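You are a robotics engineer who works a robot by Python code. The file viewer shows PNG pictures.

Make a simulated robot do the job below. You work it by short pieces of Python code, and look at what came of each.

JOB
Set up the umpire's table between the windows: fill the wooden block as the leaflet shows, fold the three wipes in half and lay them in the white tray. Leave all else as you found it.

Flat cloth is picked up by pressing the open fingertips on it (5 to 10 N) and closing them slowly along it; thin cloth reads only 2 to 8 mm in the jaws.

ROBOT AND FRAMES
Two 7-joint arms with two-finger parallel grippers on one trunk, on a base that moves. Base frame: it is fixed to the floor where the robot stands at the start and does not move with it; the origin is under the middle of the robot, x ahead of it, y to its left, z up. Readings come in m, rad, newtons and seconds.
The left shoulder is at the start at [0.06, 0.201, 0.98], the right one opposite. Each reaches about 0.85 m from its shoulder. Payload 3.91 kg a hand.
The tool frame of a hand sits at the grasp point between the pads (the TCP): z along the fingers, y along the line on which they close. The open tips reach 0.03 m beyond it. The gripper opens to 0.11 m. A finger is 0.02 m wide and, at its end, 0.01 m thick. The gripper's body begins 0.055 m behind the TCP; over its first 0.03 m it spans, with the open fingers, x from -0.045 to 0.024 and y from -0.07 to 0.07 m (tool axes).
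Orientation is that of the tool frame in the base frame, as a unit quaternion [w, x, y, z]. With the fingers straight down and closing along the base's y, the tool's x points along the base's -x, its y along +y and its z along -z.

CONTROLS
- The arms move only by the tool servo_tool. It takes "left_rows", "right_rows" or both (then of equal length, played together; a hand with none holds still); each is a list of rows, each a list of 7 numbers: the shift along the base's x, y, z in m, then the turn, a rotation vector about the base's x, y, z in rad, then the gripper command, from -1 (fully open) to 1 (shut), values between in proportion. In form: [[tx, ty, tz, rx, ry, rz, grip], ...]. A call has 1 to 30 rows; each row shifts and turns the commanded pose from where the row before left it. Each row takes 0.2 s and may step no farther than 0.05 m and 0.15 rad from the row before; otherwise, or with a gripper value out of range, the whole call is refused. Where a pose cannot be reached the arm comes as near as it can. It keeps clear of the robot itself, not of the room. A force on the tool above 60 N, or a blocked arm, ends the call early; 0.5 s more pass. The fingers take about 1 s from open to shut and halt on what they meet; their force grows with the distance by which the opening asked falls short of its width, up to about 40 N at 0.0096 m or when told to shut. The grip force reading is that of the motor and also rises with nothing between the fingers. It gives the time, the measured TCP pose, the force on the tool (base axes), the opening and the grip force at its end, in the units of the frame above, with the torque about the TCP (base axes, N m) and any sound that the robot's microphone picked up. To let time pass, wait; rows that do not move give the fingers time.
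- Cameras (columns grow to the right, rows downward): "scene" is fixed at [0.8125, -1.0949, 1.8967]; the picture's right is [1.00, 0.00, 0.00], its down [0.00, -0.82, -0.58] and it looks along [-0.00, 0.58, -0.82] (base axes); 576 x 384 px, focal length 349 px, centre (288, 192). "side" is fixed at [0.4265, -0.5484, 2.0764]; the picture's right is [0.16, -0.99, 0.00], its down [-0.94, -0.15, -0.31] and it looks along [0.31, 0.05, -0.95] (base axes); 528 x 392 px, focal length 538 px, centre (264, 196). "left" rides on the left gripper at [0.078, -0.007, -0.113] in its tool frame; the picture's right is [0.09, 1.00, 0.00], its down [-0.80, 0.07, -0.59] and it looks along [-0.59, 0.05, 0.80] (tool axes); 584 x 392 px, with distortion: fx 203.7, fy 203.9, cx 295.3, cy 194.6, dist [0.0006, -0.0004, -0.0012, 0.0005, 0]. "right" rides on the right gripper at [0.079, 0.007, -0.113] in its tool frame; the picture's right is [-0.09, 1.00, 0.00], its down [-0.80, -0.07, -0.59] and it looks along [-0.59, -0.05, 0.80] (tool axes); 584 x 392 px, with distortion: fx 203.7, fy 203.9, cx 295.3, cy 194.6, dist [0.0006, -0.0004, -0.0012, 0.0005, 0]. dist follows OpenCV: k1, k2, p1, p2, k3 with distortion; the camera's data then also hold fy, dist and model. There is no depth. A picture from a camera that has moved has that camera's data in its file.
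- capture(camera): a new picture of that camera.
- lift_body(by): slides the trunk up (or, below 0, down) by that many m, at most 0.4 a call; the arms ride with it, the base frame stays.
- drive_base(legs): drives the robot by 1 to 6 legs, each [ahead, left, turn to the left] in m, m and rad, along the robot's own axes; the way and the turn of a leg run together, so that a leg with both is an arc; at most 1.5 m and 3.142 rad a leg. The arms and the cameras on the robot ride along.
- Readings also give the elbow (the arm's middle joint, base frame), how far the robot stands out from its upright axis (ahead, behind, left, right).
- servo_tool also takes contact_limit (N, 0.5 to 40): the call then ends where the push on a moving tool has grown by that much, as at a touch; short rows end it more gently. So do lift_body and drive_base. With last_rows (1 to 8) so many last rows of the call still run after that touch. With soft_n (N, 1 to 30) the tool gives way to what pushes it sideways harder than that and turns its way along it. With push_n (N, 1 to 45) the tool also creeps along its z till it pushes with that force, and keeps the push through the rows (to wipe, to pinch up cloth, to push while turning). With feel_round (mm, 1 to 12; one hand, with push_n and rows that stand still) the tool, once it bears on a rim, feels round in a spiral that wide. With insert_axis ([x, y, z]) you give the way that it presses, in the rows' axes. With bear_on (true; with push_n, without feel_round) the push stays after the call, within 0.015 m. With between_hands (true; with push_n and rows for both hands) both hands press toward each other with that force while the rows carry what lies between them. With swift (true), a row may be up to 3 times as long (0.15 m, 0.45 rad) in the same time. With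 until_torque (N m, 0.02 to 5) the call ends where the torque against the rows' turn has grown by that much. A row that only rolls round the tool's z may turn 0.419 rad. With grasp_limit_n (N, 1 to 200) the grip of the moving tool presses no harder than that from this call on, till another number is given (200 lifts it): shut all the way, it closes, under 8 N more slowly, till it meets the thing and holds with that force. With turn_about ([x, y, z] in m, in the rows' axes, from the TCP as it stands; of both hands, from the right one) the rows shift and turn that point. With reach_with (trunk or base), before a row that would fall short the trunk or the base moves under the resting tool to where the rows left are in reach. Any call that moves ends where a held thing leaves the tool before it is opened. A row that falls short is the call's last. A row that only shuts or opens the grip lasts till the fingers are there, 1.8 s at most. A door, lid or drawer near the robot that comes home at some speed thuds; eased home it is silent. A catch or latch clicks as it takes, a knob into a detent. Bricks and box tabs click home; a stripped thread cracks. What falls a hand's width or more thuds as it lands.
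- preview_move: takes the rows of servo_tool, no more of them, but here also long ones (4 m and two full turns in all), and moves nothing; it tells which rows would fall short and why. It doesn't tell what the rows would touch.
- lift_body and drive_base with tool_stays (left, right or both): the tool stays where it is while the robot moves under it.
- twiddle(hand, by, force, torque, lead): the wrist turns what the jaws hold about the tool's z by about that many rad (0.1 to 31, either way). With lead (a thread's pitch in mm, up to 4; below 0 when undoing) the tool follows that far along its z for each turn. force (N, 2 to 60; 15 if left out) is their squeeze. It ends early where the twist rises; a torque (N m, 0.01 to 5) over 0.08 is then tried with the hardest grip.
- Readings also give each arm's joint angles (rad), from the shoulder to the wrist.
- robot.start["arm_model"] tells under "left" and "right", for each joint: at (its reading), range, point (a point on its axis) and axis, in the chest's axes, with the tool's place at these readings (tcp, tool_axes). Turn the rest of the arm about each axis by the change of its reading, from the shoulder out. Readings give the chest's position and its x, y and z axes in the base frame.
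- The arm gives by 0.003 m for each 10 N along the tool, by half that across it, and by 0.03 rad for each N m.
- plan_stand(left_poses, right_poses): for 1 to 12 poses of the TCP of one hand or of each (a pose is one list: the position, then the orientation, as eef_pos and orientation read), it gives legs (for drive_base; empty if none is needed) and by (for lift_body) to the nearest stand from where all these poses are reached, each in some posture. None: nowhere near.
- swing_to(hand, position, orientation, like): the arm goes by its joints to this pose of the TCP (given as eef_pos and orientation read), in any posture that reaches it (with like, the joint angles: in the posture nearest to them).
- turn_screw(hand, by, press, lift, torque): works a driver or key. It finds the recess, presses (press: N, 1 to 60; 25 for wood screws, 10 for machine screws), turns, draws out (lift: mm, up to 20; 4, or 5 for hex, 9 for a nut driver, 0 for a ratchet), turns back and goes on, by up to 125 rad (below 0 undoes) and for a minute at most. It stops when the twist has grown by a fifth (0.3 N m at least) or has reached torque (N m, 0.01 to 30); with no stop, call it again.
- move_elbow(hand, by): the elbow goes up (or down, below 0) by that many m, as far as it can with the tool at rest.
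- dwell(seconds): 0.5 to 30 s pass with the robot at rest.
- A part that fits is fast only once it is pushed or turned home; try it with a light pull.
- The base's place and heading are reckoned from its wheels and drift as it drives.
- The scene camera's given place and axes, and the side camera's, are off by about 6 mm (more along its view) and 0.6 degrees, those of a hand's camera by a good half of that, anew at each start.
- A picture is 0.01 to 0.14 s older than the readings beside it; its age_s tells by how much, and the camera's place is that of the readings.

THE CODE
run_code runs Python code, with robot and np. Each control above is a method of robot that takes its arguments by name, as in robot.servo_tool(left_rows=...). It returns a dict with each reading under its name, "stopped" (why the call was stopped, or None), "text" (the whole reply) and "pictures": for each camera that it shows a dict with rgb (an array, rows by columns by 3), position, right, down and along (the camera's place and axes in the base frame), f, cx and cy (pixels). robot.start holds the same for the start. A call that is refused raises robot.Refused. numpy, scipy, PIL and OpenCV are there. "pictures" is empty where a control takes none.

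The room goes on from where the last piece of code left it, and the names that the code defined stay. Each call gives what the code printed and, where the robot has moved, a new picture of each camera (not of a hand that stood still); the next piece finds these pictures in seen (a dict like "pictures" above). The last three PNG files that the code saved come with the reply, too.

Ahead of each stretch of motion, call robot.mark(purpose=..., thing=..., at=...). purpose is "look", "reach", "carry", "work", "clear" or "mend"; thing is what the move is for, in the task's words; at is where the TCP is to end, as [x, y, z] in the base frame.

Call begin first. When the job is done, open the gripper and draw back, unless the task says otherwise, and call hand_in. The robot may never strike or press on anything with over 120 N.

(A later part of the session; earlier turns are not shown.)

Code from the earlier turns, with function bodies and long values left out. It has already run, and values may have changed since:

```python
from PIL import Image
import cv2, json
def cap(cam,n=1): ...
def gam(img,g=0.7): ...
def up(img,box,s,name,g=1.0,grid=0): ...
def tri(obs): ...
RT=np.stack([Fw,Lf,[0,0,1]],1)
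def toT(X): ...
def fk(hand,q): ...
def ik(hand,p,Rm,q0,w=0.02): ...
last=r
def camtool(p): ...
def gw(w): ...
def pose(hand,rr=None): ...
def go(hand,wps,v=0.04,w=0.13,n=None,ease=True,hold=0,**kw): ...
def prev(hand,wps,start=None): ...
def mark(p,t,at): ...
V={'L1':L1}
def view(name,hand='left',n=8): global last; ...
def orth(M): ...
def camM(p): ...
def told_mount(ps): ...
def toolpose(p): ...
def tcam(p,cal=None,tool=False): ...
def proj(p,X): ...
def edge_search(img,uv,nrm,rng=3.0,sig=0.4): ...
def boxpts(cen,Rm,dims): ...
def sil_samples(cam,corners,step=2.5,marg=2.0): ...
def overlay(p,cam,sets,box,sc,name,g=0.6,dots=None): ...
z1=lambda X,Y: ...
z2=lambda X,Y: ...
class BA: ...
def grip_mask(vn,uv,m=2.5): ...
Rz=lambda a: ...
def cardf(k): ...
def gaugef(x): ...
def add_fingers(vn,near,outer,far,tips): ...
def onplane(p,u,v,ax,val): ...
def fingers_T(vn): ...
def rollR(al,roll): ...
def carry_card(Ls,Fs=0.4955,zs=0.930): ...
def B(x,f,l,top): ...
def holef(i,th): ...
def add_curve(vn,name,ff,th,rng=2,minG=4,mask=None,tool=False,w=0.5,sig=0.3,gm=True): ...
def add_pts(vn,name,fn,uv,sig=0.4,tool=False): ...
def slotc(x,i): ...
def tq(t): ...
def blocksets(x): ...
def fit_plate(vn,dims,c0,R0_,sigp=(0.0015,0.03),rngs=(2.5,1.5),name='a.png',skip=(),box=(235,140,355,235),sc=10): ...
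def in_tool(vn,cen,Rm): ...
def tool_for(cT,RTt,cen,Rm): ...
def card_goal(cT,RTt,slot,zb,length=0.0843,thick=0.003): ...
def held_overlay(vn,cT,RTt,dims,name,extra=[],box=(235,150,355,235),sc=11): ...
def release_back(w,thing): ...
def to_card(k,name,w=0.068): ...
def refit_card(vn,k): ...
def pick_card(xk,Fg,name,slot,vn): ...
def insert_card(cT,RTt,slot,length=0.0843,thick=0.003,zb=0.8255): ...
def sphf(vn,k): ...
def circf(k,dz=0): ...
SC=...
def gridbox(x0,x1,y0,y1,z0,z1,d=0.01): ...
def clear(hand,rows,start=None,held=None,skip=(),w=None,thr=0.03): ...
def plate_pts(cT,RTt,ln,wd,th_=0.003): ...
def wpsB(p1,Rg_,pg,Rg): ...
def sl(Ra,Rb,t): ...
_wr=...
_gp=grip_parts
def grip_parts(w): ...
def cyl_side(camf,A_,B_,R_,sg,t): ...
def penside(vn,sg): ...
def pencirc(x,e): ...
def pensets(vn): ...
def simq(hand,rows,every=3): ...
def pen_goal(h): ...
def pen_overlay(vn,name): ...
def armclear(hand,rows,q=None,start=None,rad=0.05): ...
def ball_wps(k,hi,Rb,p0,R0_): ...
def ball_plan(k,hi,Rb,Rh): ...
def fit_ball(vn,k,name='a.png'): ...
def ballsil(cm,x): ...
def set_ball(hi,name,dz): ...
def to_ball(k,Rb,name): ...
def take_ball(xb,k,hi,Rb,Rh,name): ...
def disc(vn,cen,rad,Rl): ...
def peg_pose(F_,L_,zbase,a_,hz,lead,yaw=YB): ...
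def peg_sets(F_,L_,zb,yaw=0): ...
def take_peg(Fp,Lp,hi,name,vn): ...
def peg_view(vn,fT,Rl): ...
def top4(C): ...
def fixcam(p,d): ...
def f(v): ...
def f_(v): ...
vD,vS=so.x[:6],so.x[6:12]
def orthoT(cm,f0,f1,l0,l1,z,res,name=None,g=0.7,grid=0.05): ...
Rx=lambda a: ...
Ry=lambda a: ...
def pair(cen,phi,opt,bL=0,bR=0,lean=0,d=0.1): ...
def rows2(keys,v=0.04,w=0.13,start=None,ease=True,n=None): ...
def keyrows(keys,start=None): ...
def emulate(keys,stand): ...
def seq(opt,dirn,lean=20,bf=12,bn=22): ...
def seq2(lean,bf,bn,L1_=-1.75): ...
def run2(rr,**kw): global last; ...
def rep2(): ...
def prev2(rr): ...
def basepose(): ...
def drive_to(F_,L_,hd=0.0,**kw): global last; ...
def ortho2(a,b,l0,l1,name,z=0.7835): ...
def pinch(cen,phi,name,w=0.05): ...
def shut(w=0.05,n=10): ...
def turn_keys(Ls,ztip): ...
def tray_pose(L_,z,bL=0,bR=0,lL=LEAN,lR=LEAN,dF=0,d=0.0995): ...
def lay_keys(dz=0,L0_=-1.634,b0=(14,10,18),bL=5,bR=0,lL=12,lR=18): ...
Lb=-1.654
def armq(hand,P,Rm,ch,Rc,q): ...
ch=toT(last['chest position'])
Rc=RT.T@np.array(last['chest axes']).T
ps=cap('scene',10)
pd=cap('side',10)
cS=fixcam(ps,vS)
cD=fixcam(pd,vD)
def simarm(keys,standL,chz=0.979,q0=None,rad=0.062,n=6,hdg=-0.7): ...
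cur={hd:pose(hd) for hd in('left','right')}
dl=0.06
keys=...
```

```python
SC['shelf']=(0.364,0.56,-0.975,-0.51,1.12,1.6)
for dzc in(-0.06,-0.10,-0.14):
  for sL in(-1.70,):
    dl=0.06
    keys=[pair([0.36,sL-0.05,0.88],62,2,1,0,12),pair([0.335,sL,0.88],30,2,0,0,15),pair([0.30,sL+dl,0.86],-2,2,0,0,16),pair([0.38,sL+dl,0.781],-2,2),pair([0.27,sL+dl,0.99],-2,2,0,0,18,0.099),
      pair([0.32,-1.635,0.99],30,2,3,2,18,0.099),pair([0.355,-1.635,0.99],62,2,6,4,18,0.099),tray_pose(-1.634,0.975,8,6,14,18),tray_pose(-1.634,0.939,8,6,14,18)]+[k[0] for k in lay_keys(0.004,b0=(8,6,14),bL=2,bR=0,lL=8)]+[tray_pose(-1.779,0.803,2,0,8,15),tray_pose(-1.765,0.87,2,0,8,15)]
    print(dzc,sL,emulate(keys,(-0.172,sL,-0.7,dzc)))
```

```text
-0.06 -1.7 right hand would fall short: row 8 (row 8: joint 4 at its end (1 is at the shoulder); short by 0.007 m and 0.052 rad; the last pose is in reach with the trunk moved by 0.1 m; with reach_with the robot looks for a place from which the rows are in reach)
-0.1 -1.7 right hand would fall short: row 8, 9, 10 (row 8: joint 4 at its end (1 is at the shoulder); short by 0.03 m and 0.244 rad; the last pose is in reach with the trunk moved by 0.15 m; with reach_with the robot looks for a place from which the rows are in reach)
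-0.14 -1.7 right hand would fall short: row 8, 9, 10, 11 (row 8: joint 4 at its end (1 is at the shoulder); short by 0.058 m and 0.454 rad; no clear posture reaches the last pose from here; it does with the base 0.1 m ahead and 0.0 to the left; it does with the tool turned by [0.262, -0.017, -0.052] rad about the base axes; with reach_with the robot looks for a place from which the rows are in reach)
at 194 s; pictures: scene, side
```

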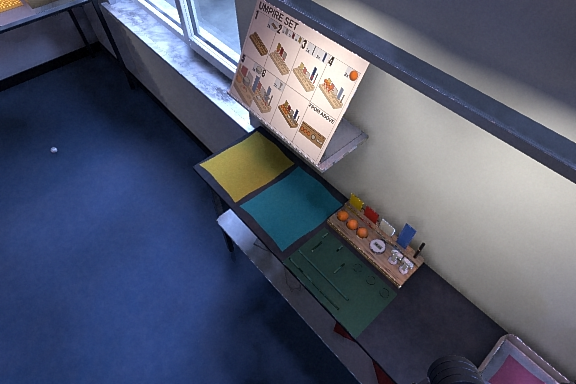

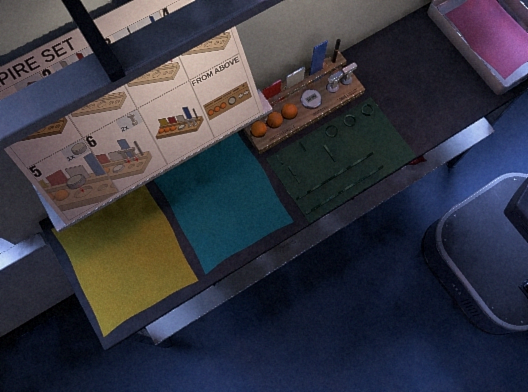

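```python
for dl in(0.0,0.06):
 for chz in(0.979,0.879):
    dz=0.979-chz
    k1=[cur,pair([0.36,-1.73+dl*0.3,0.88+dz*0.4],62,2,1,0,12),pair([0.335,-1.69+dl*0.65,0.88+dz*0.6],30,2,0,0,15),pair([0.31,Lb+dl,0.85+dz],-2,2,0,0,15)]
    import io,contextlib
    with contextlib.redirect_stdout(io.StringIO()): q1=simarm(k1,Lb,0.979)
    k2=[pair([0.31,Lb+dl,0.85],-2,2,0,0,15),pair([0.37,Lb+dl,0.82],-2,2,0,0,10),pair([0.38,Lb+dl,0.7895],-2,2),pair([0.38,Lb+dl,0.781],-2,2),pair([0.376,Lb+dl,0.80],-2,2,0,0,8),pair([0.36,Lb+dl,0.84],-2,2,0,0,18),pair([0.33,Lb+dl,0.89],-2,2,0,0,20),pair([0.29,Lb+dl,0.99],-2,2,0,0,18)]
    print('---',dl,chz);simarm(k2,Lb,chz,q1)
```

```text
--- 0.0 0.979
left [ 0.33  0.46  1.06  1.75 -0.91  1.27 -0.63]
   (np.float64(0.013), [0.15, -1.32, 1.15], [0.333, -1.553, 1.051], np.float64(0.0))
   (np.float64(0.013), [0.15, -1.32, 1.14], [0.341, -1.553, 1.047], np.float64(0.0))
   (np.float64(0.02), [0.18, -1.34, 1.11], [0.383, -1.554, 1.023], np.float64(0.0))
   (np.float64(0.023), [0.16, -1.32, 1.13], [0.347, -1.553, 1.033], np.float64(0.0))
   (np.float64(0.022), [0.15, -1.32, 1.14], [0.337, -1.553, 1.038], np.float64(0.0))
   (np.float64(0.031), [0.12, -1.31, 1.18], [0.285, -1.551, 1.071], np.float64(0.0))
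   (np.float64(0.054), [0.08, -1.3, 1.22], [0.248, -1.551, 1.128], np.float64(0.0))
right [-0.93  0.33 -0.53  1.75 -0.34  0.98  2.14]
   (np.float64(0.016), [0.09, -1.82, 1.24], [0.326, -1.752, 1.051], np.float64(0.0))
   (np.float64(0.007), [0.13, -1.82, 1.21], [0.376, -1.754, 1.025], np.float64(0.0))
   (np.float64(0.008), [0.13, -1.82, 1.21], [0.376, -1.754, 1.023], np.float64(0.0))
   (np.float64(0.013), [0.13, -1.82, 1.21], [0.37, -1.754, 1.019], np.float64(0.0))
   (np.float64(0.022), [0.1, -1.82, 1.24], [0.33, -1.752, 1.038], np.float64(0.0))
   (np.float64(0.037), [0.05, -1.82, 1.27], [0.278, -1.751, 1.071], np.float64(0.0))
   (np.float64(0.061), [-0.0, -1.85, 1.3], [0.241, -1.751, 1.128], np.float64(0.0))
--- 0.0 0.879
left [ 0.25  0.42  1.12  1.47 -0.83  1.54 -0.75]
   (np.float64(0.013), [0.12, -1.32, 1.08], [0.333, -1.552, 1.051], np.float64(0.0))
   (np.float64(0.014), [0.13, -1.32, 1.08], [0.341, -1.553, 1.047], np.float64(0.0))
   (np.float64(0.032), [0.16, -1.34, 1.05], [0.383, -1.554, 1.023], np.float64(0.0))
   (np.float64(0.027), [0.14, -1.33, 1.07], [0.347, -1.553, 1.033], np.float64(0.0))
   (np.float64(0.022), [0.12, -1.32, 1.08], [0.328, -1.552, 1.044], np.float64(0.0))
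   (np.float64(0.031), [0.09, -1.31, 1.11], [0.285, -1.551, 1.071], np.float64(0.0))
   (np.float64(0.054), [0.05, -1.31, 1.14], [0.248, -1.551, 1.128], np.float64(0.0))
right [-0.81  0.26 -0.29  1.48 -0.4   1.32  2.15]
   (np.float64(0.017), [0.06, -1.86, 1.17], [0.326, -1.752, 1.051], np.float64(0.0))
   (np.float64(0.017), [0.06, -1.85, 1.17], [0.334, -1.753, 1.047], np.float64(0.0))
   (np.float64(0.023), [0.1, -1.85, 1.14], [0.376, -1.754, 1.023], np.float64(0.0))
   (np.float64(0.027), [0.08, -1.85, 1.16], [0.346, -1.753, 1.03], np.float64(0.0))
   (np.float64(0.026), [0.06, -1.86, 1.17], [0.321, -1.752, 1.044], np.float64(0.0))
   (np.float64(0.037), [0.01, -1.87, 1.19], [0.278, -1.751, 1.071], np.float64(0.0))
   (np.float64(0.061), [-0.03, -1.89, 1.2], [0.241, -1.751, 1.128], np.float64(0.0))
--- 0.06 0.979
left [ 0.56  0.35  1.1   1.79 -0.83  1.19 -0.83]
   (np.float64(0.013), [0.12, -1.29, 1.16], [0.333, -1.492, 1.051], np.float64(0.0))
   (np.float64(0.014), [0.14, -1.29, 1.14], [0.35, -1.493, 1.043], np.float64(0.0))
   (np.float64(0.02), [0.16, -1.3, 1.12], [0.383, -1.494, 1.023], np.float64(0.0))
   (np.float64(0.023), [0.14, -1.29, 1.13], [0.359, -1.493, 1.028], np.float64(0.0))
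   (np.float64(0.022), [0.12, -1.28, 1.16], [0.328, -1.492, 1.044], np.float64(0.0))
   (np.float64(0.031), [0.09, -1.28, 1.19], [0.285, -1.491, 1.071], np.float64(0.0))
   (np.float64(0.054), [0.04, -1.28, 1.22], [0.248, -1.491, 1.128], np.float64(0.0))
right [-1.02  0.44 -0.53  1.67 -0.29  1.    2.23]
   (np.float64(0.016), [0.09, -1.79, 1.24], [0.326, -1.692, 1.051], np.float64(0.0))
   (np.float64(0.009), [0.13, -1.79, 1.2], [0.376, -1.694, 1.025], np.float64(0.0))
   (np.float64(0.01), [0.13, -1.79, 1.2], [0.376, -1.694, 1.023], np.float64(0.0))
   (np.float64(0.015), [0.13, -1.79, 1.2], [0.37, -1.694, 1.019], np.float64(0.0))
   (np.float64(0.022), [0.1, -1.78, 1.23], [0.33, -1.692, 1.038], np.float64(0.0))
   (np.float64(0.037), [0.05, -1.79, 1.26], [0.278, -1.691, 1.071], np.float64(0.0))
   (np.float64(0.061), [0.0, -1.81, 1.29], [0.241, -1.691, 1.128], np.float64(0.0))
--- 0.06 0.879
left [ 0.48  0.31  1.16  1.51 -0.74  1.47 -0.93]
   (np.float64(0.013), [0.1, -1.29, 1.09], [0.333, -1.492, 1.051], np.float64(0.0))
   (np.float64(0.014), [0.1, -1.29, 1.08], [0.341, -1.493, 1.047], np.float64(0.0))
   (np.float64(0.031), [0.14, -1.31, 1.06], [0.383, -1.494, 1.023], np.float64(0.0))
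   (np.float64(0.027), [0.11, -1.29, 1.08], [0.347, -1.493, 1.033], np.float64(0.0))
   (np.float64(0.022), [0.1, -1.29, 1.09], [0.328, -1.492, 1.044], np.float64(0.0))
   (np.float64(0.031), [0.06, -1.28, 1.12], [0.285, -1.491, 1.071], np.float64(0.0))
   (np.float64(0.054), [0.01, -1.29, 1.15], [0.248, -1.491, 1.128], np.float64(0.0))
right [-0.92  0.38 -0.32  1.4  -0.36  1.34  2.24]
   (np.float64(0.017), [0.06, -1.82, 1.16], [0.326, -1.692, 1.051], np.float64(0.0))
   (np.float64(0.017), [0.07, -1.82, 1.16], [0.334, -1.693, 1.047], np.float64(0.0))
   (np.float64(0.024), [0.11, -1.81, 1.13], [0.376, -1.694, 1.023], np.float64(0.0))
   (np.float64(0.027), [0.08, -1.82, 1.15], [0.346, -1.693, 1.03], np.float64(0.0))
   (np.float64(0.026), [0.06, -1.82, 1.16], [0.321, -1.692, 1.044], np.float64(0.0))
   (np.float64(0.037), [0.02, -1.83, 1.19], [0.278, -1.691, 1.071], np.float64(0.0))
   (np.float64(0.061), [-0.02, -1.85, 1.2], [0.241, -1.691, 1.128], np.float64(0.0))
at 194 s; pictures: none, as the robot has not moved
```

```python
DL=0.066
def travel_keys(Lb_,Lnow):
    Lc=Lb_+DL
    return [(pair([0.365,Lnow+(Lc-Lnow)*0.3,0.895],62,2,1,0,12),gw(0.03),gw(0.03)),(pair([0.345,Lnow+(Lc-Lnow)*0.65,0.915],30,2,0,0,15),gw(0.05),gw(0.05)),(pair([0.325,Lc,0.93],-1.5,2,0,0,16),gw(0.05),gw(0.05))]
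rr=rows2(travel_keys(-1.654,-1.765),v=0.035,w=0.12)
print(len(rr['left']),prev2(rr))
for hd in rr: clear(hd,rr[hd],thr=0.05)
```

```text
15 every row is in reach
15 rows; 
15 rows; wrist-wall 24mm@0, body-wall 35mm@2, fing-trayR 50mm@0
at 194 s; pictures: scene, side
```

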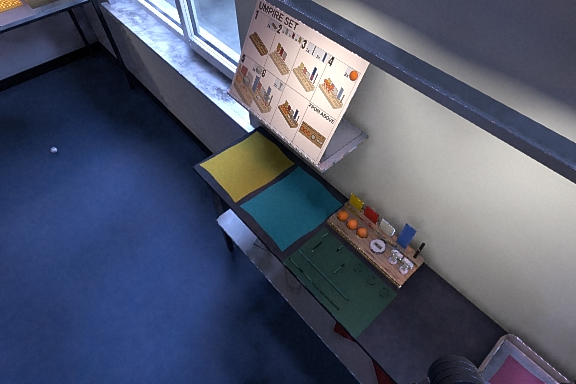

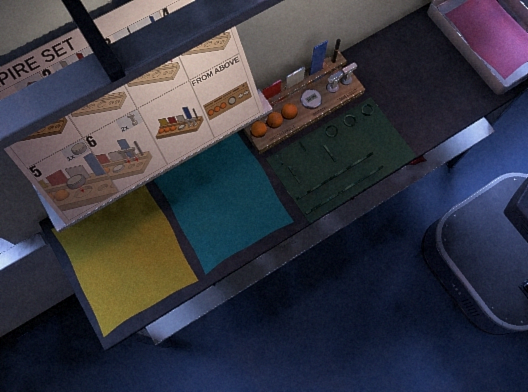

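```python
mark('reach','teal wipe',[0.38,-0.733,0.811])
run2(rr)
print([toT(last[h_+'_elbow']) for h_ in('left','right')])
ch=toT(last['chest position']);Rc=RT.T@np.array(last['chest axes']).T
for hd in('left','right'):
    q,e,pts=armq(hd,*pose(hd),ch,Rc,np.array(last[hd+'_joint angles']));print(hd,pts[3:].round(3))
```

```text
left p [ 0.32   -1.4883  0.9591] z [ 0.276 -0.008 -0.961] F [ 0.2 -0.5 -0.1] open 0.0502 gf 0.0 q [ 0.49  0.54  1.    1.76 -0.98  1.16 -0.76] elb [ 0.043 -1.276  1.224]
right p [ 0.3147 -1.6874  0.9587] z [ 0.272 -0.008 -0.962] F [0.2 0.4 0.2] open 0.0502 gf 0.2 q [-0.79  0.57 -0.36  1.64 -0.32  0.9   2.22] elb [ 0.014 -1.829  1.291]
t 197.7 chest [-0.1719 -1.6506  0.9792] stop None []
[array([ 0.0428, -1.2755,  1.224 ]), array([ 0.0141, -1.8294,  1.291 ])]
left [[ 0.045 -1.274  1.222]
 [ 0.115 -1.342  1.201]
 [ 0.263 -1.486  1.156]
 [ 0.283 -1.487  1.089]]
right [[ 0.015 -1.827  1.291]
 [ 0.093 -1.782  1.248]
 [ 0.259 -1.686  1.156]
 [ 0.278 -1.686  1.089]]
at 198 s; pictures: scene, right, left, side
```

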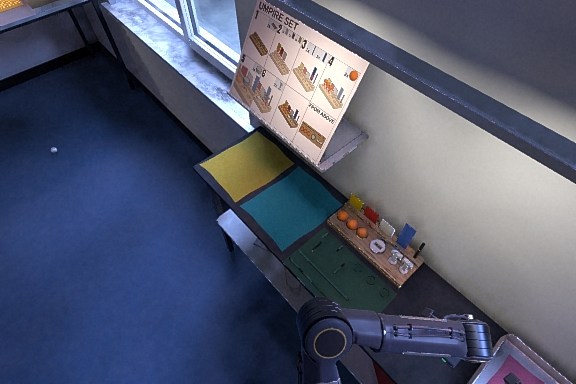

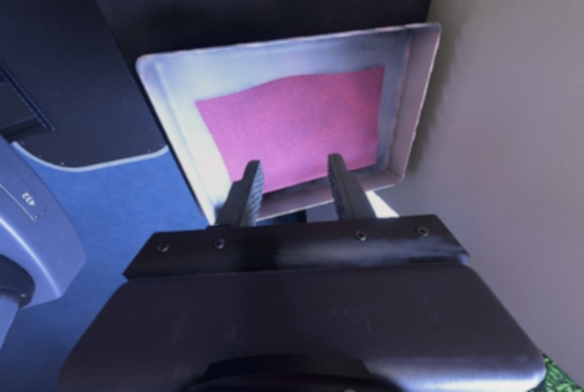

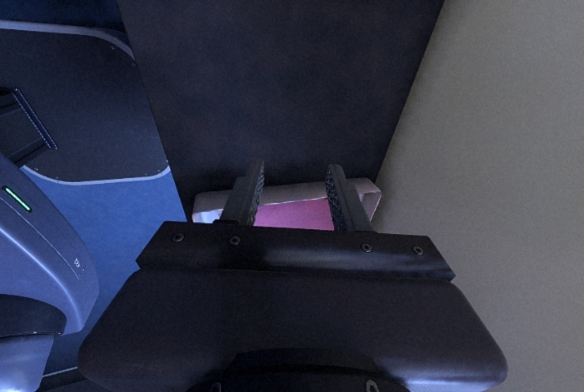

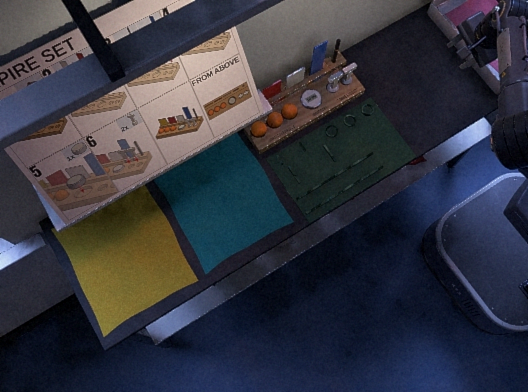

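```python
mark('reach','teal wipe',[0.38,-0.733,0.811])
drive_to(-0.170,-0.899,-0.7)
ch=toT(last['chest position']);Rc=RT.T@np.array(last['chest axes']).T
for hd in('left','right'):
    q,e,pts=armq(hd,*pose(hd),ch,Rc,np.array(last[hd+'_joint angles']));print(hd,pts[5].round(3))
```

```text
leg [-0.007780788621977198, 0.7544389951835946, -0.0013963236903021814]
left p [ 0.3191 -0.7413  0.9584] z [ 0.274 -0.008 -0.962] F [ 0.  -0.4  0.1] open 0.0502 gf 0.0 q [ 0.49  0.54  1.    1.76 -0.98  1.15 -0.76] elb [ 0.043 -0.527  1.224]
right p [ 0.3128 -0.9403  0.9584] z [ 0.272 -0.009 -0.962] F [0.5 0.5 0.4] open 0.0502 gf 0.0 q [-0.79  0.57 -0.36  1.64 -0.32  0.9   2.23] elb [ 0.012 -1.081  1.291]
t 202.1 chest [-0.1735 -0.9018  0.9791] stop None []
base [-0.174  -0.9041  0.    ] -0.7918838842508009
left [ 0.263 -0.74   1.156]
right [ 0.257 -0.938  1.156]
at 202 s; pictures: scene, right, left, side
```

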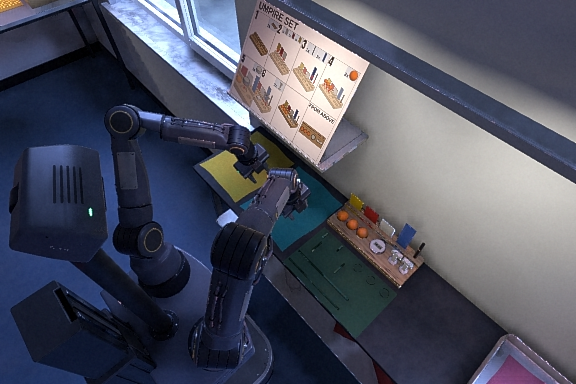

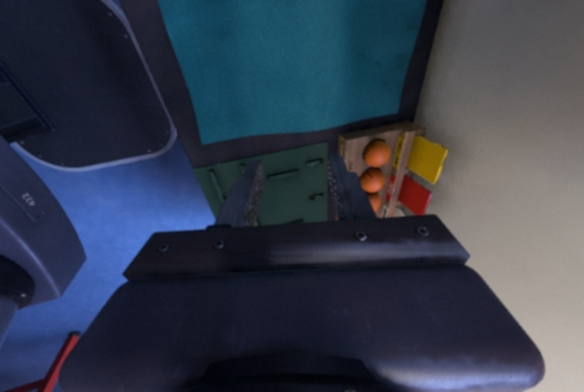

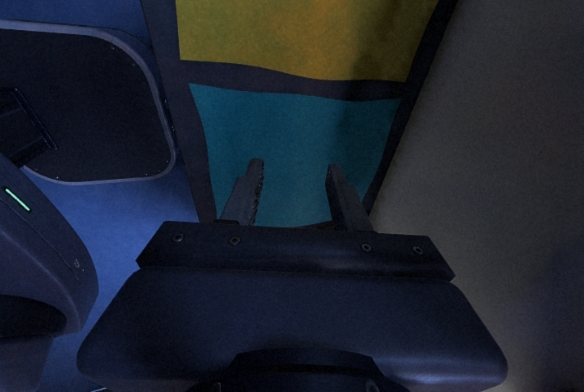

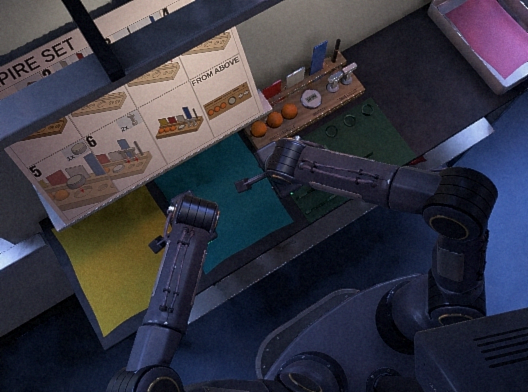

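```python
view('tL0','left');view('tR0','right')
ps=cap('scene',6);cS=fixcam(ps,vS)
mark('reach','teal wipe',[0.38,-0.733,0.811])
last=robot.lift_body(by=-0.10);rep2()
view('tL1','left');view('tR1','right')
ortho2('tL0','tR0',-1.0,-0.66,'a.png');ortho2('tL1','tR1',-1.0,-0.66,'b.png')
ps=cap('scene',6);cS=fixcam(ps,vS)
ch=toT(last['chest position']);Rc=RT.T@np.array(last['chest axes']).T
im=ps['f32'];x0,y0,x1,y1=150,90,350,240;S_=6
a=gam(cv2.resize(im[y0:y1,x0:x1],None,fx=S_,fy=S_,interpolation=cv2.INTER_CUBIC),0.6).copy()
for hd in('left','right'):
    q,e,pts=armq(hd,*pose(hd),ch,Rc,np.array(last[hd+'_joint angles']))
    for P in(pts[5],pts[3]):
        u,v=proj(cS,P)[0];r_=0.062*cS['f']/((P-cS['position'])@cS['along'])
        cv2.circle(a,(int((u-x0)*S_),int((v-y0)*S_)),int(r_*S_),(255,255,0),1)
Image.fromarray(a).save('c.png')
```

```text
left p [ 0.3191 -0.7419  0.8592] z [ 0.276 -0.009 -0.961] F [ 0.4 -0.2 -0.1] open 0.0502 gf 0.0 q [ 0.48  0.54  1.    1.76 -0.98  1.15 -0.76] elb [ 0.042 -0.528  1.124]
right p [ 0.3126 -0.9403  0.8591] z [ 0.271 -0.007 -0.963] F [0.6 0.1 0.4] open 0.0502 gf 0.0 q [-0.79  0.57 -0.36  1.64 -0.32  0.9   2.23] elb [ 0.011 -1.081  1.191]
t 203.8 chest [-0.1738 -0.9021  0.8794] stop None []
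at 204 s; pictures: scene, right, left, side, a.png, b.png, c.png
```

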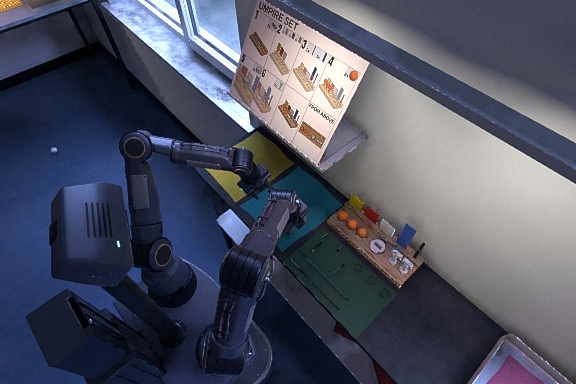

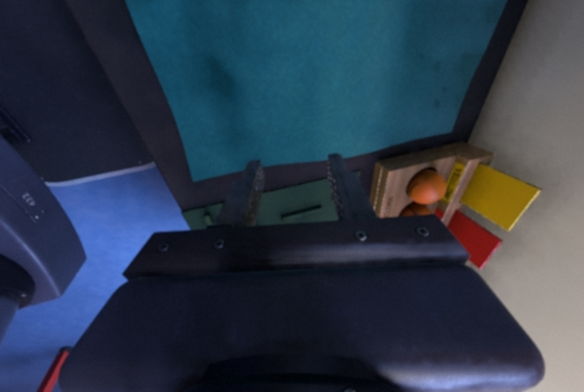

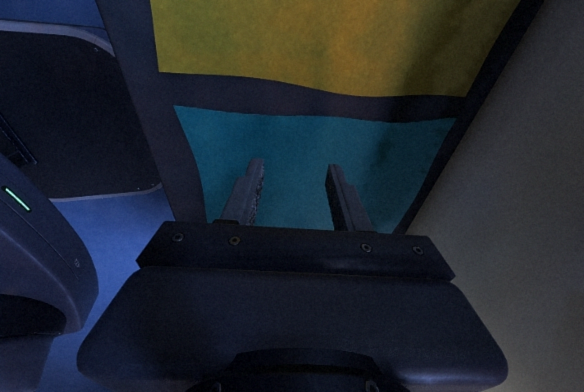

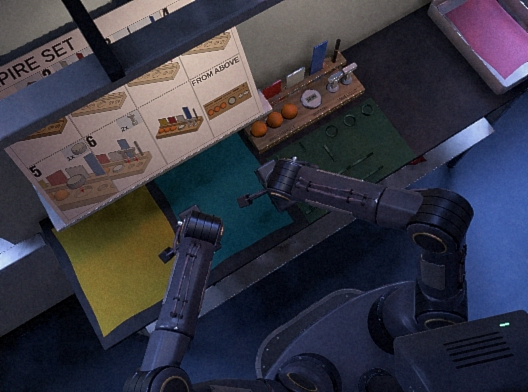

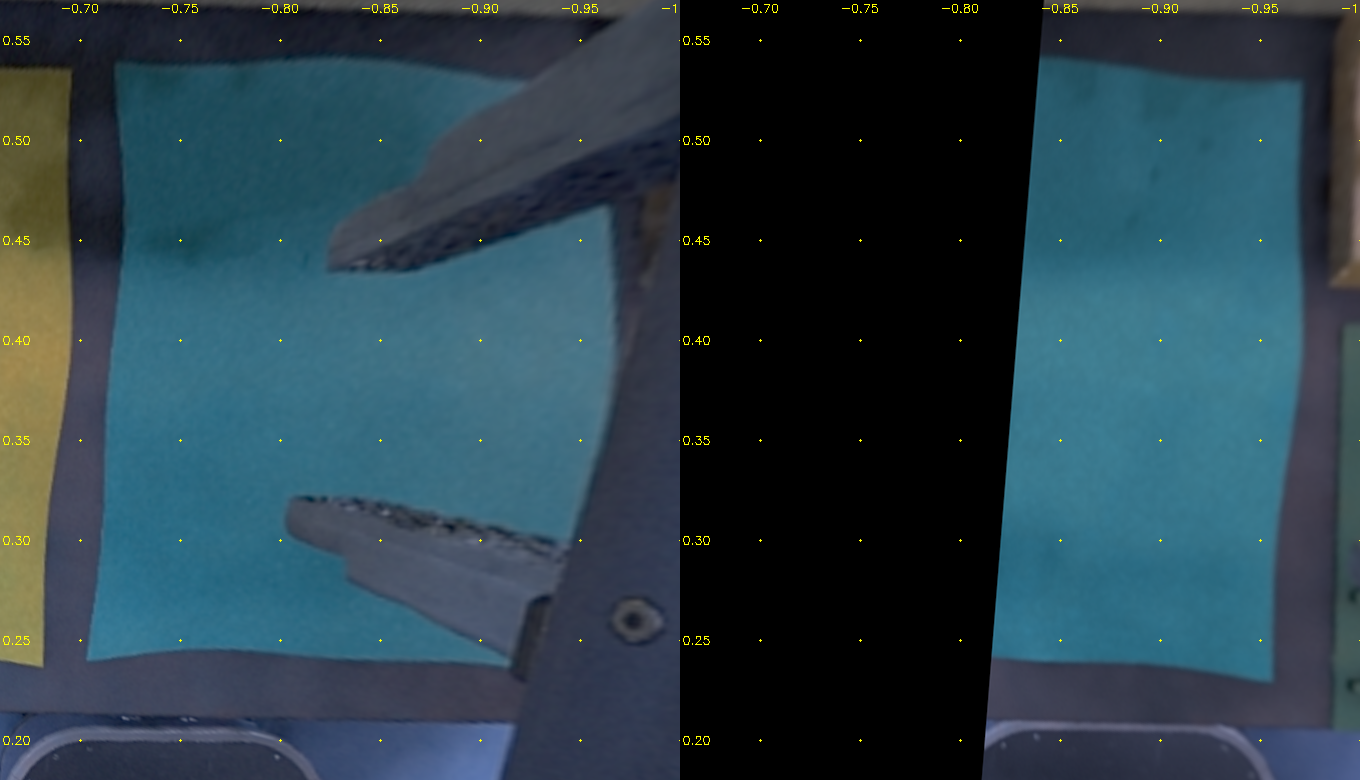

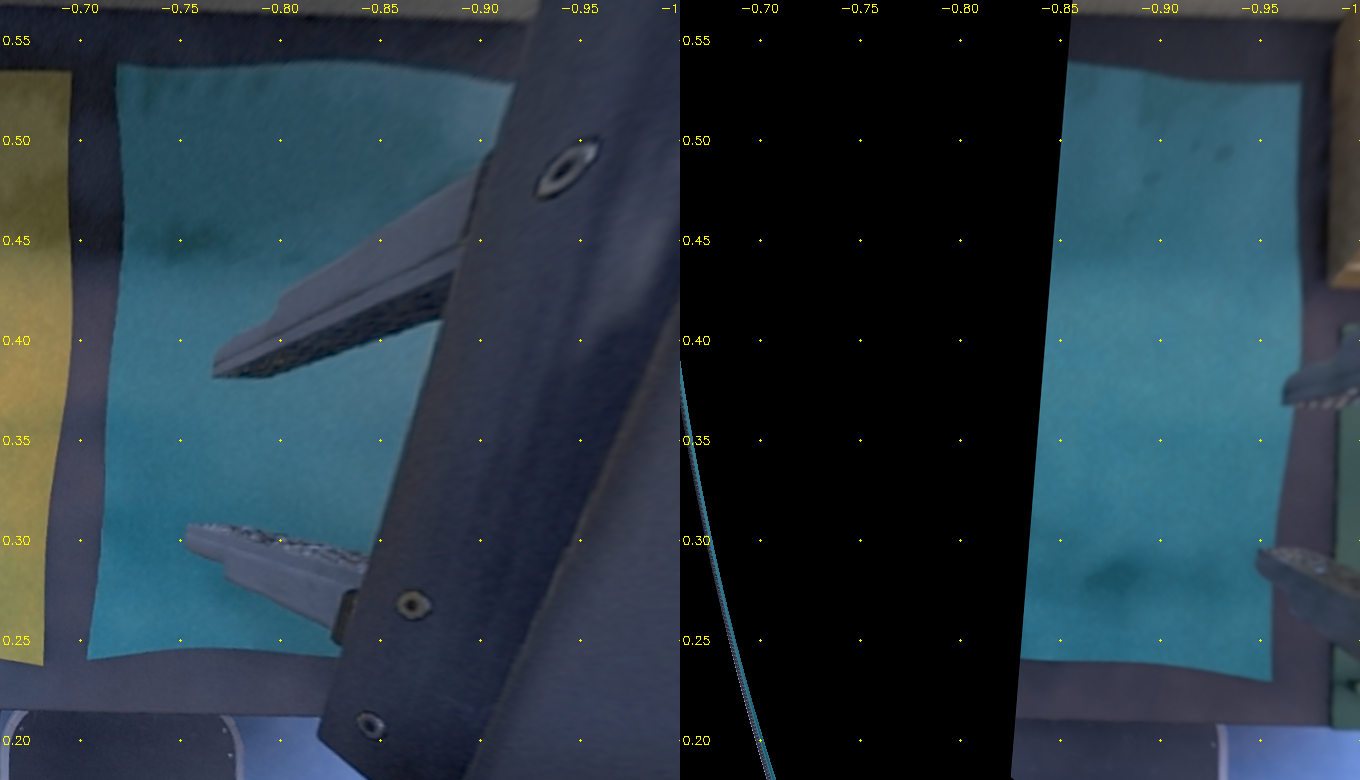

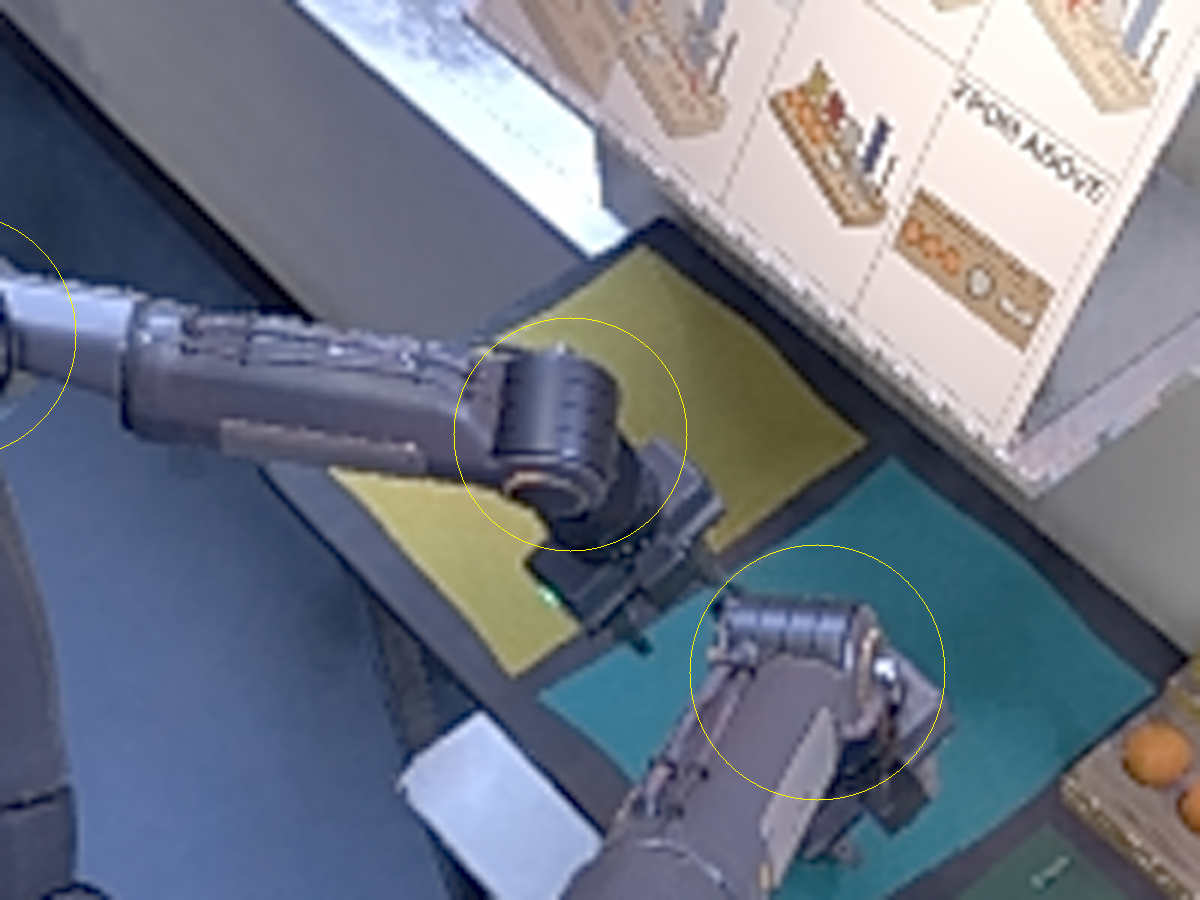

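```python
def pinch2(cen,phi,name,w=0.05,go_=True):
    F_,L_=cen;k=pair([F_,L_,0.7895],phi,2)
    rr=rows2([(pair([F_-0.028,L_,0.820],phi,2,0,0,13),gw(w),gw(w),0.03),(pair([F_-0.005,L_,0.804],phi,2,0,0,5),gw(w),gw(w),0.02),(k,gw(w),gw(w),0.012)],w=0.09)
    if not go_:
        print(prev2(rr))
        for hd in rr: clear(hd,rr[hd],skip=('table',),thr=0.05);armclear(hd,rr[hd])
        return
    mark('reach',name,k['left'][0]-[0,0,0.005]);run2(rr)
    if last['stopped']: return
    mark('work',name,k['left'][0]-[0,0,0.005])
    z=[[0,0,0,0,0,0,gw(w)]]*5
    run2({'left':z,'right':z},push_n=7,grasp_limit_n=200)
pinch2([0.3857,-0.843],-2.8,'teal wipe',go_=False)
```

```text
every row is in reach
6 rows; wrist-shelf 18mm@2
forearm-shelf (np.float64(0.03029652542524433), 2) ik err 0.0 q end [ 0.29  0.89  0.87  1.26 -0.97  1.48 -0.98]
6 rows; wrist-shelf 21mm@3, fing-block 21mm@5, body-ball0 37mm@5, fing-ball0 43mm@5
forearm-shelf (np.float64(0.029485116497332126), 3) ik err 0.0 q end [-0.53  0.88 -0.26  1.16 -0.14  1.24  2.01]
at 204 s; pictures: scene, side
```

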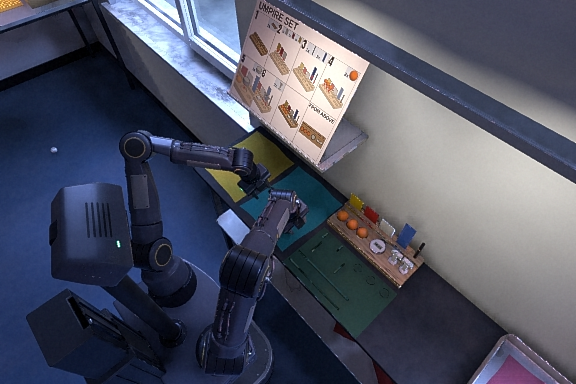

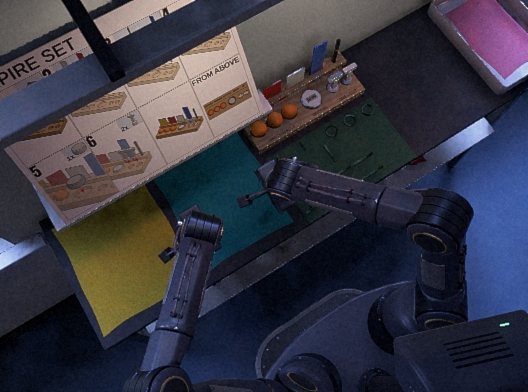

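```python
pinch2([0.3857,-0.843],-2.8,'teal wipe')
```

```text
left p [ 0.3907 -0.7427  0.8187] z [-0.004 -0.002 -1.   ] F [-0.1 -0.3  0.3] open 0.0502 gf 0.1 q [ 0.29  0.88  0.86  1.26 -0.95  1.47 -0.99] elb [ 0.138 -0.56   1.056]
right p [ 0.3805 -0.9435  0.8187] z [ 0.001 -0.002 -1.   ] F [0.4 0.  0.1] open 0.0502 gf 0.1 q [-0.54  0.88 -0.27  1.18 -0.13  1.23  2.02] elb [ 0.106 -1.057  1.129]
t 205.5 chest [-0.1731 -0.902   0.8794] stop None []
left p [ 0.3901 -0.7431  0.8111] z [ 0.002  0.001 -1.   ] F [ 0.7 -0.1  8.6] open 0.0502 gf 0.0 q [ 0.3   0.89  0.85  1.28 -0.96  1.45 -0.98] elb [ 0.139 -0.56   1.054]
right p [ 0.3804 -0.9433  0.8115] z [ 0.001 -0.002 -1.   ] F [-0.6  0.5  9.7] open 0.0502 gf 0.3 q [-0.53  0.89 -0.27  1.18 -0.13  1.21  2.02] elb [ 0.109 -1.055  1.126]
t 206.8 chest [-0.1741 -0.9021  0.8797] stop None []
at 207 s; pictures: scene, right, left, side
```

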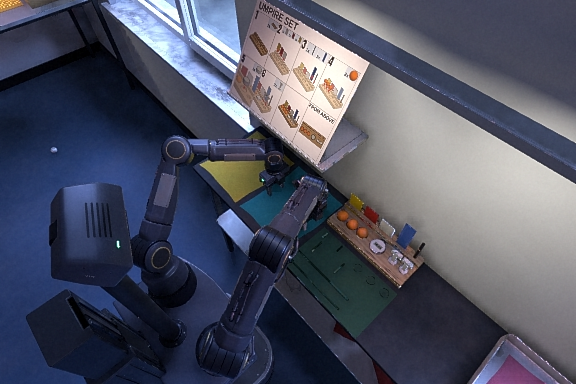

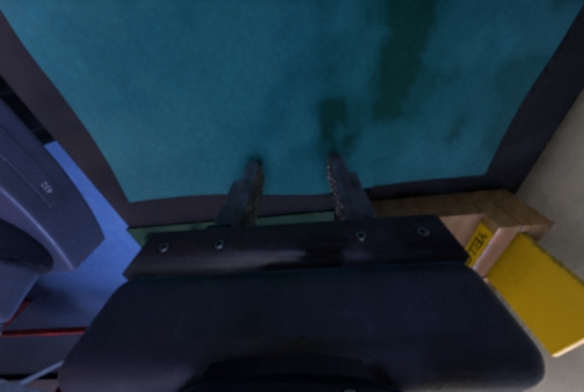

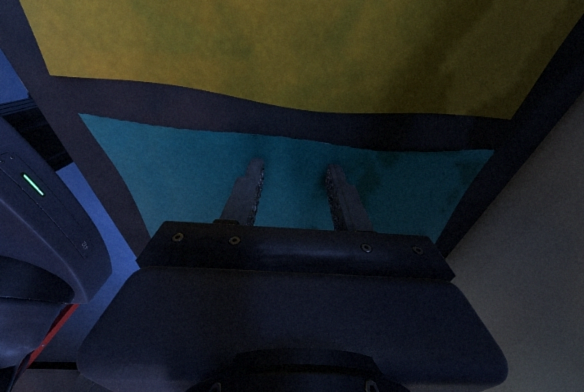

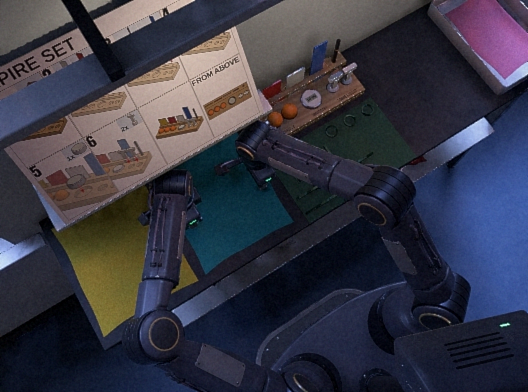

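```python
mark('work','teal wipe',pose('left')[0])
shut()
view('tL2','left');view('tR2','right');ortho2('tL2','tR2',-1.0,-0.66,'a.png')
```

```text
left p [ 0.39   -0.7444  0.8112] z [ 0.002  0.001 -1.   ] F [-0.6 -1.6  6.3] open 0.002 gf 38.6 q [ 0.29  0.88  0.84  1.28 -0.95  1.45 -0.98] elb [ 0.14  -0.561  1.055]
right p [ 0.3808 -0.9424  0.8116] z [-0.002  0.004 -1.   ] F [-1.   3.   7.7] open 0.0025 gf 26.5 q [-0.53  0.89 -0.26  1.18 -0.13  1.22  2.01] elb [ 0.109 -1.055  1.126]
t 211.8 chest [-0.1739 -0.9021  0.8794] stop None []
at 212 s; pictures: scene, right, left, side, a.png
```

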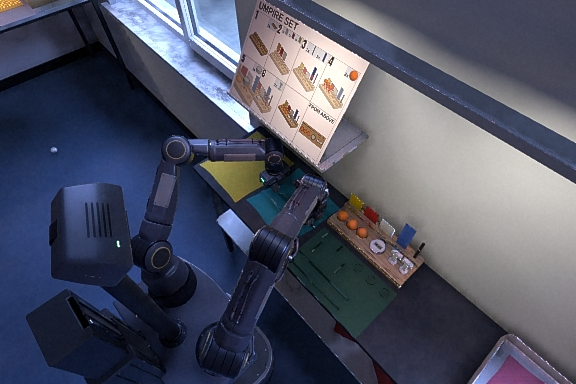

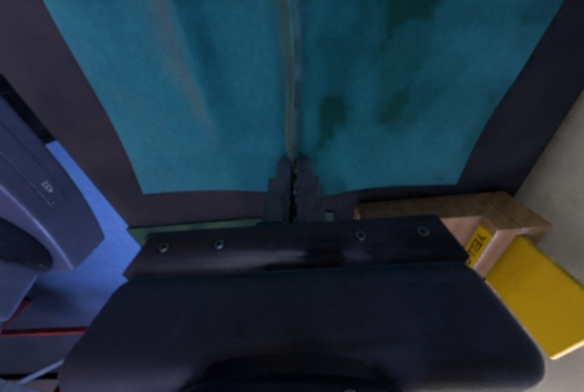

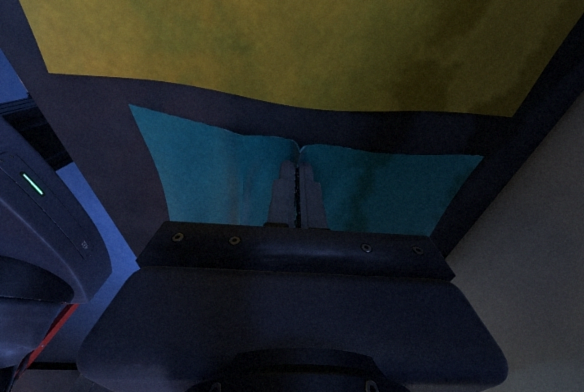

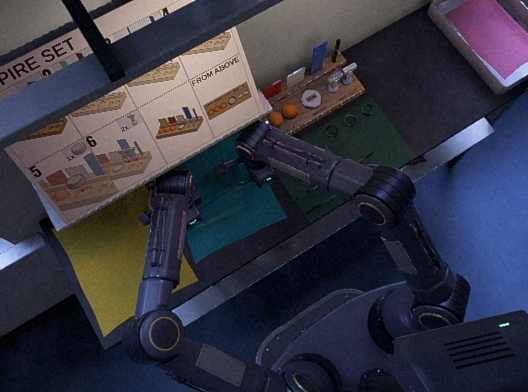

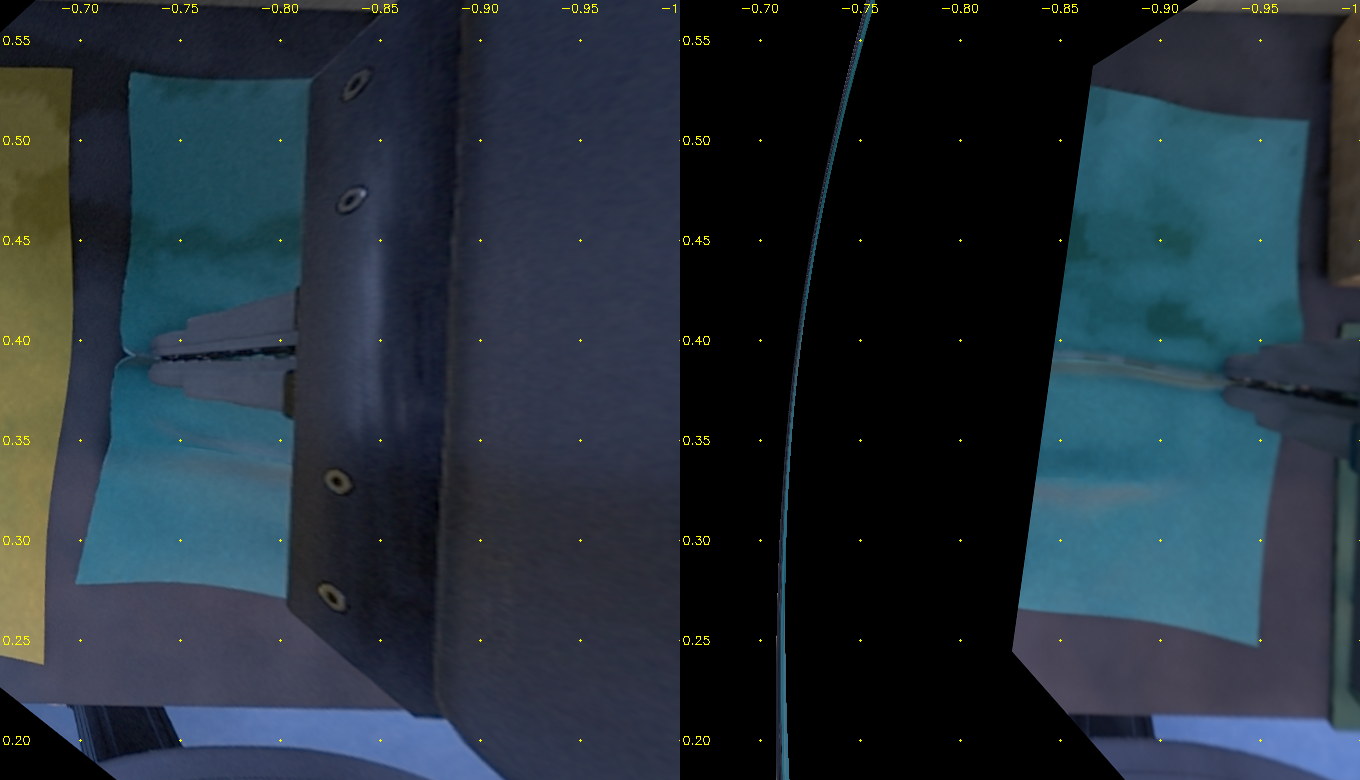

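```python
view('tL2','left',24);view('tR2','right',12)
def hp(cm,f0,f1,l0,l1,res=0.0005):
    a=orthoT(cm,f0,f1,l0,l1,0.7835,res,g=1.0,grid=10).astype(np.float32)
    g_=np.log(a[...,1]+a[...,2]+4);d=cv2.GaussianBlur(g_,(0,0),2.0)-cv2.GaussianBlur(g_,(0,0),20)
    return np.clip(128+d*2500,0,255).astype(np.uint8)
A_=hp(tcam(V['tL1']),0.2,0.56,-0.85,-0.68);B_=hp(tcam(V['tL2']),0.2,0.56,-0.85,-0.68);C_=hp(tcam(V['tL0']),0.2,0.56,-0.85,-0.68)
Image.fromarray(np.hstack([C_,A_,B_])).save('a.png')
up(V['tL2']['f32'],(110,85,330,235),5,'b.png',0.5,20)
pd=cap('side',12);up(pd['f32'],(160,130,310,275),7,'c.png',0.6,20)
```

```text
at 212 s; pictures: a.png, b.png, c.png
```

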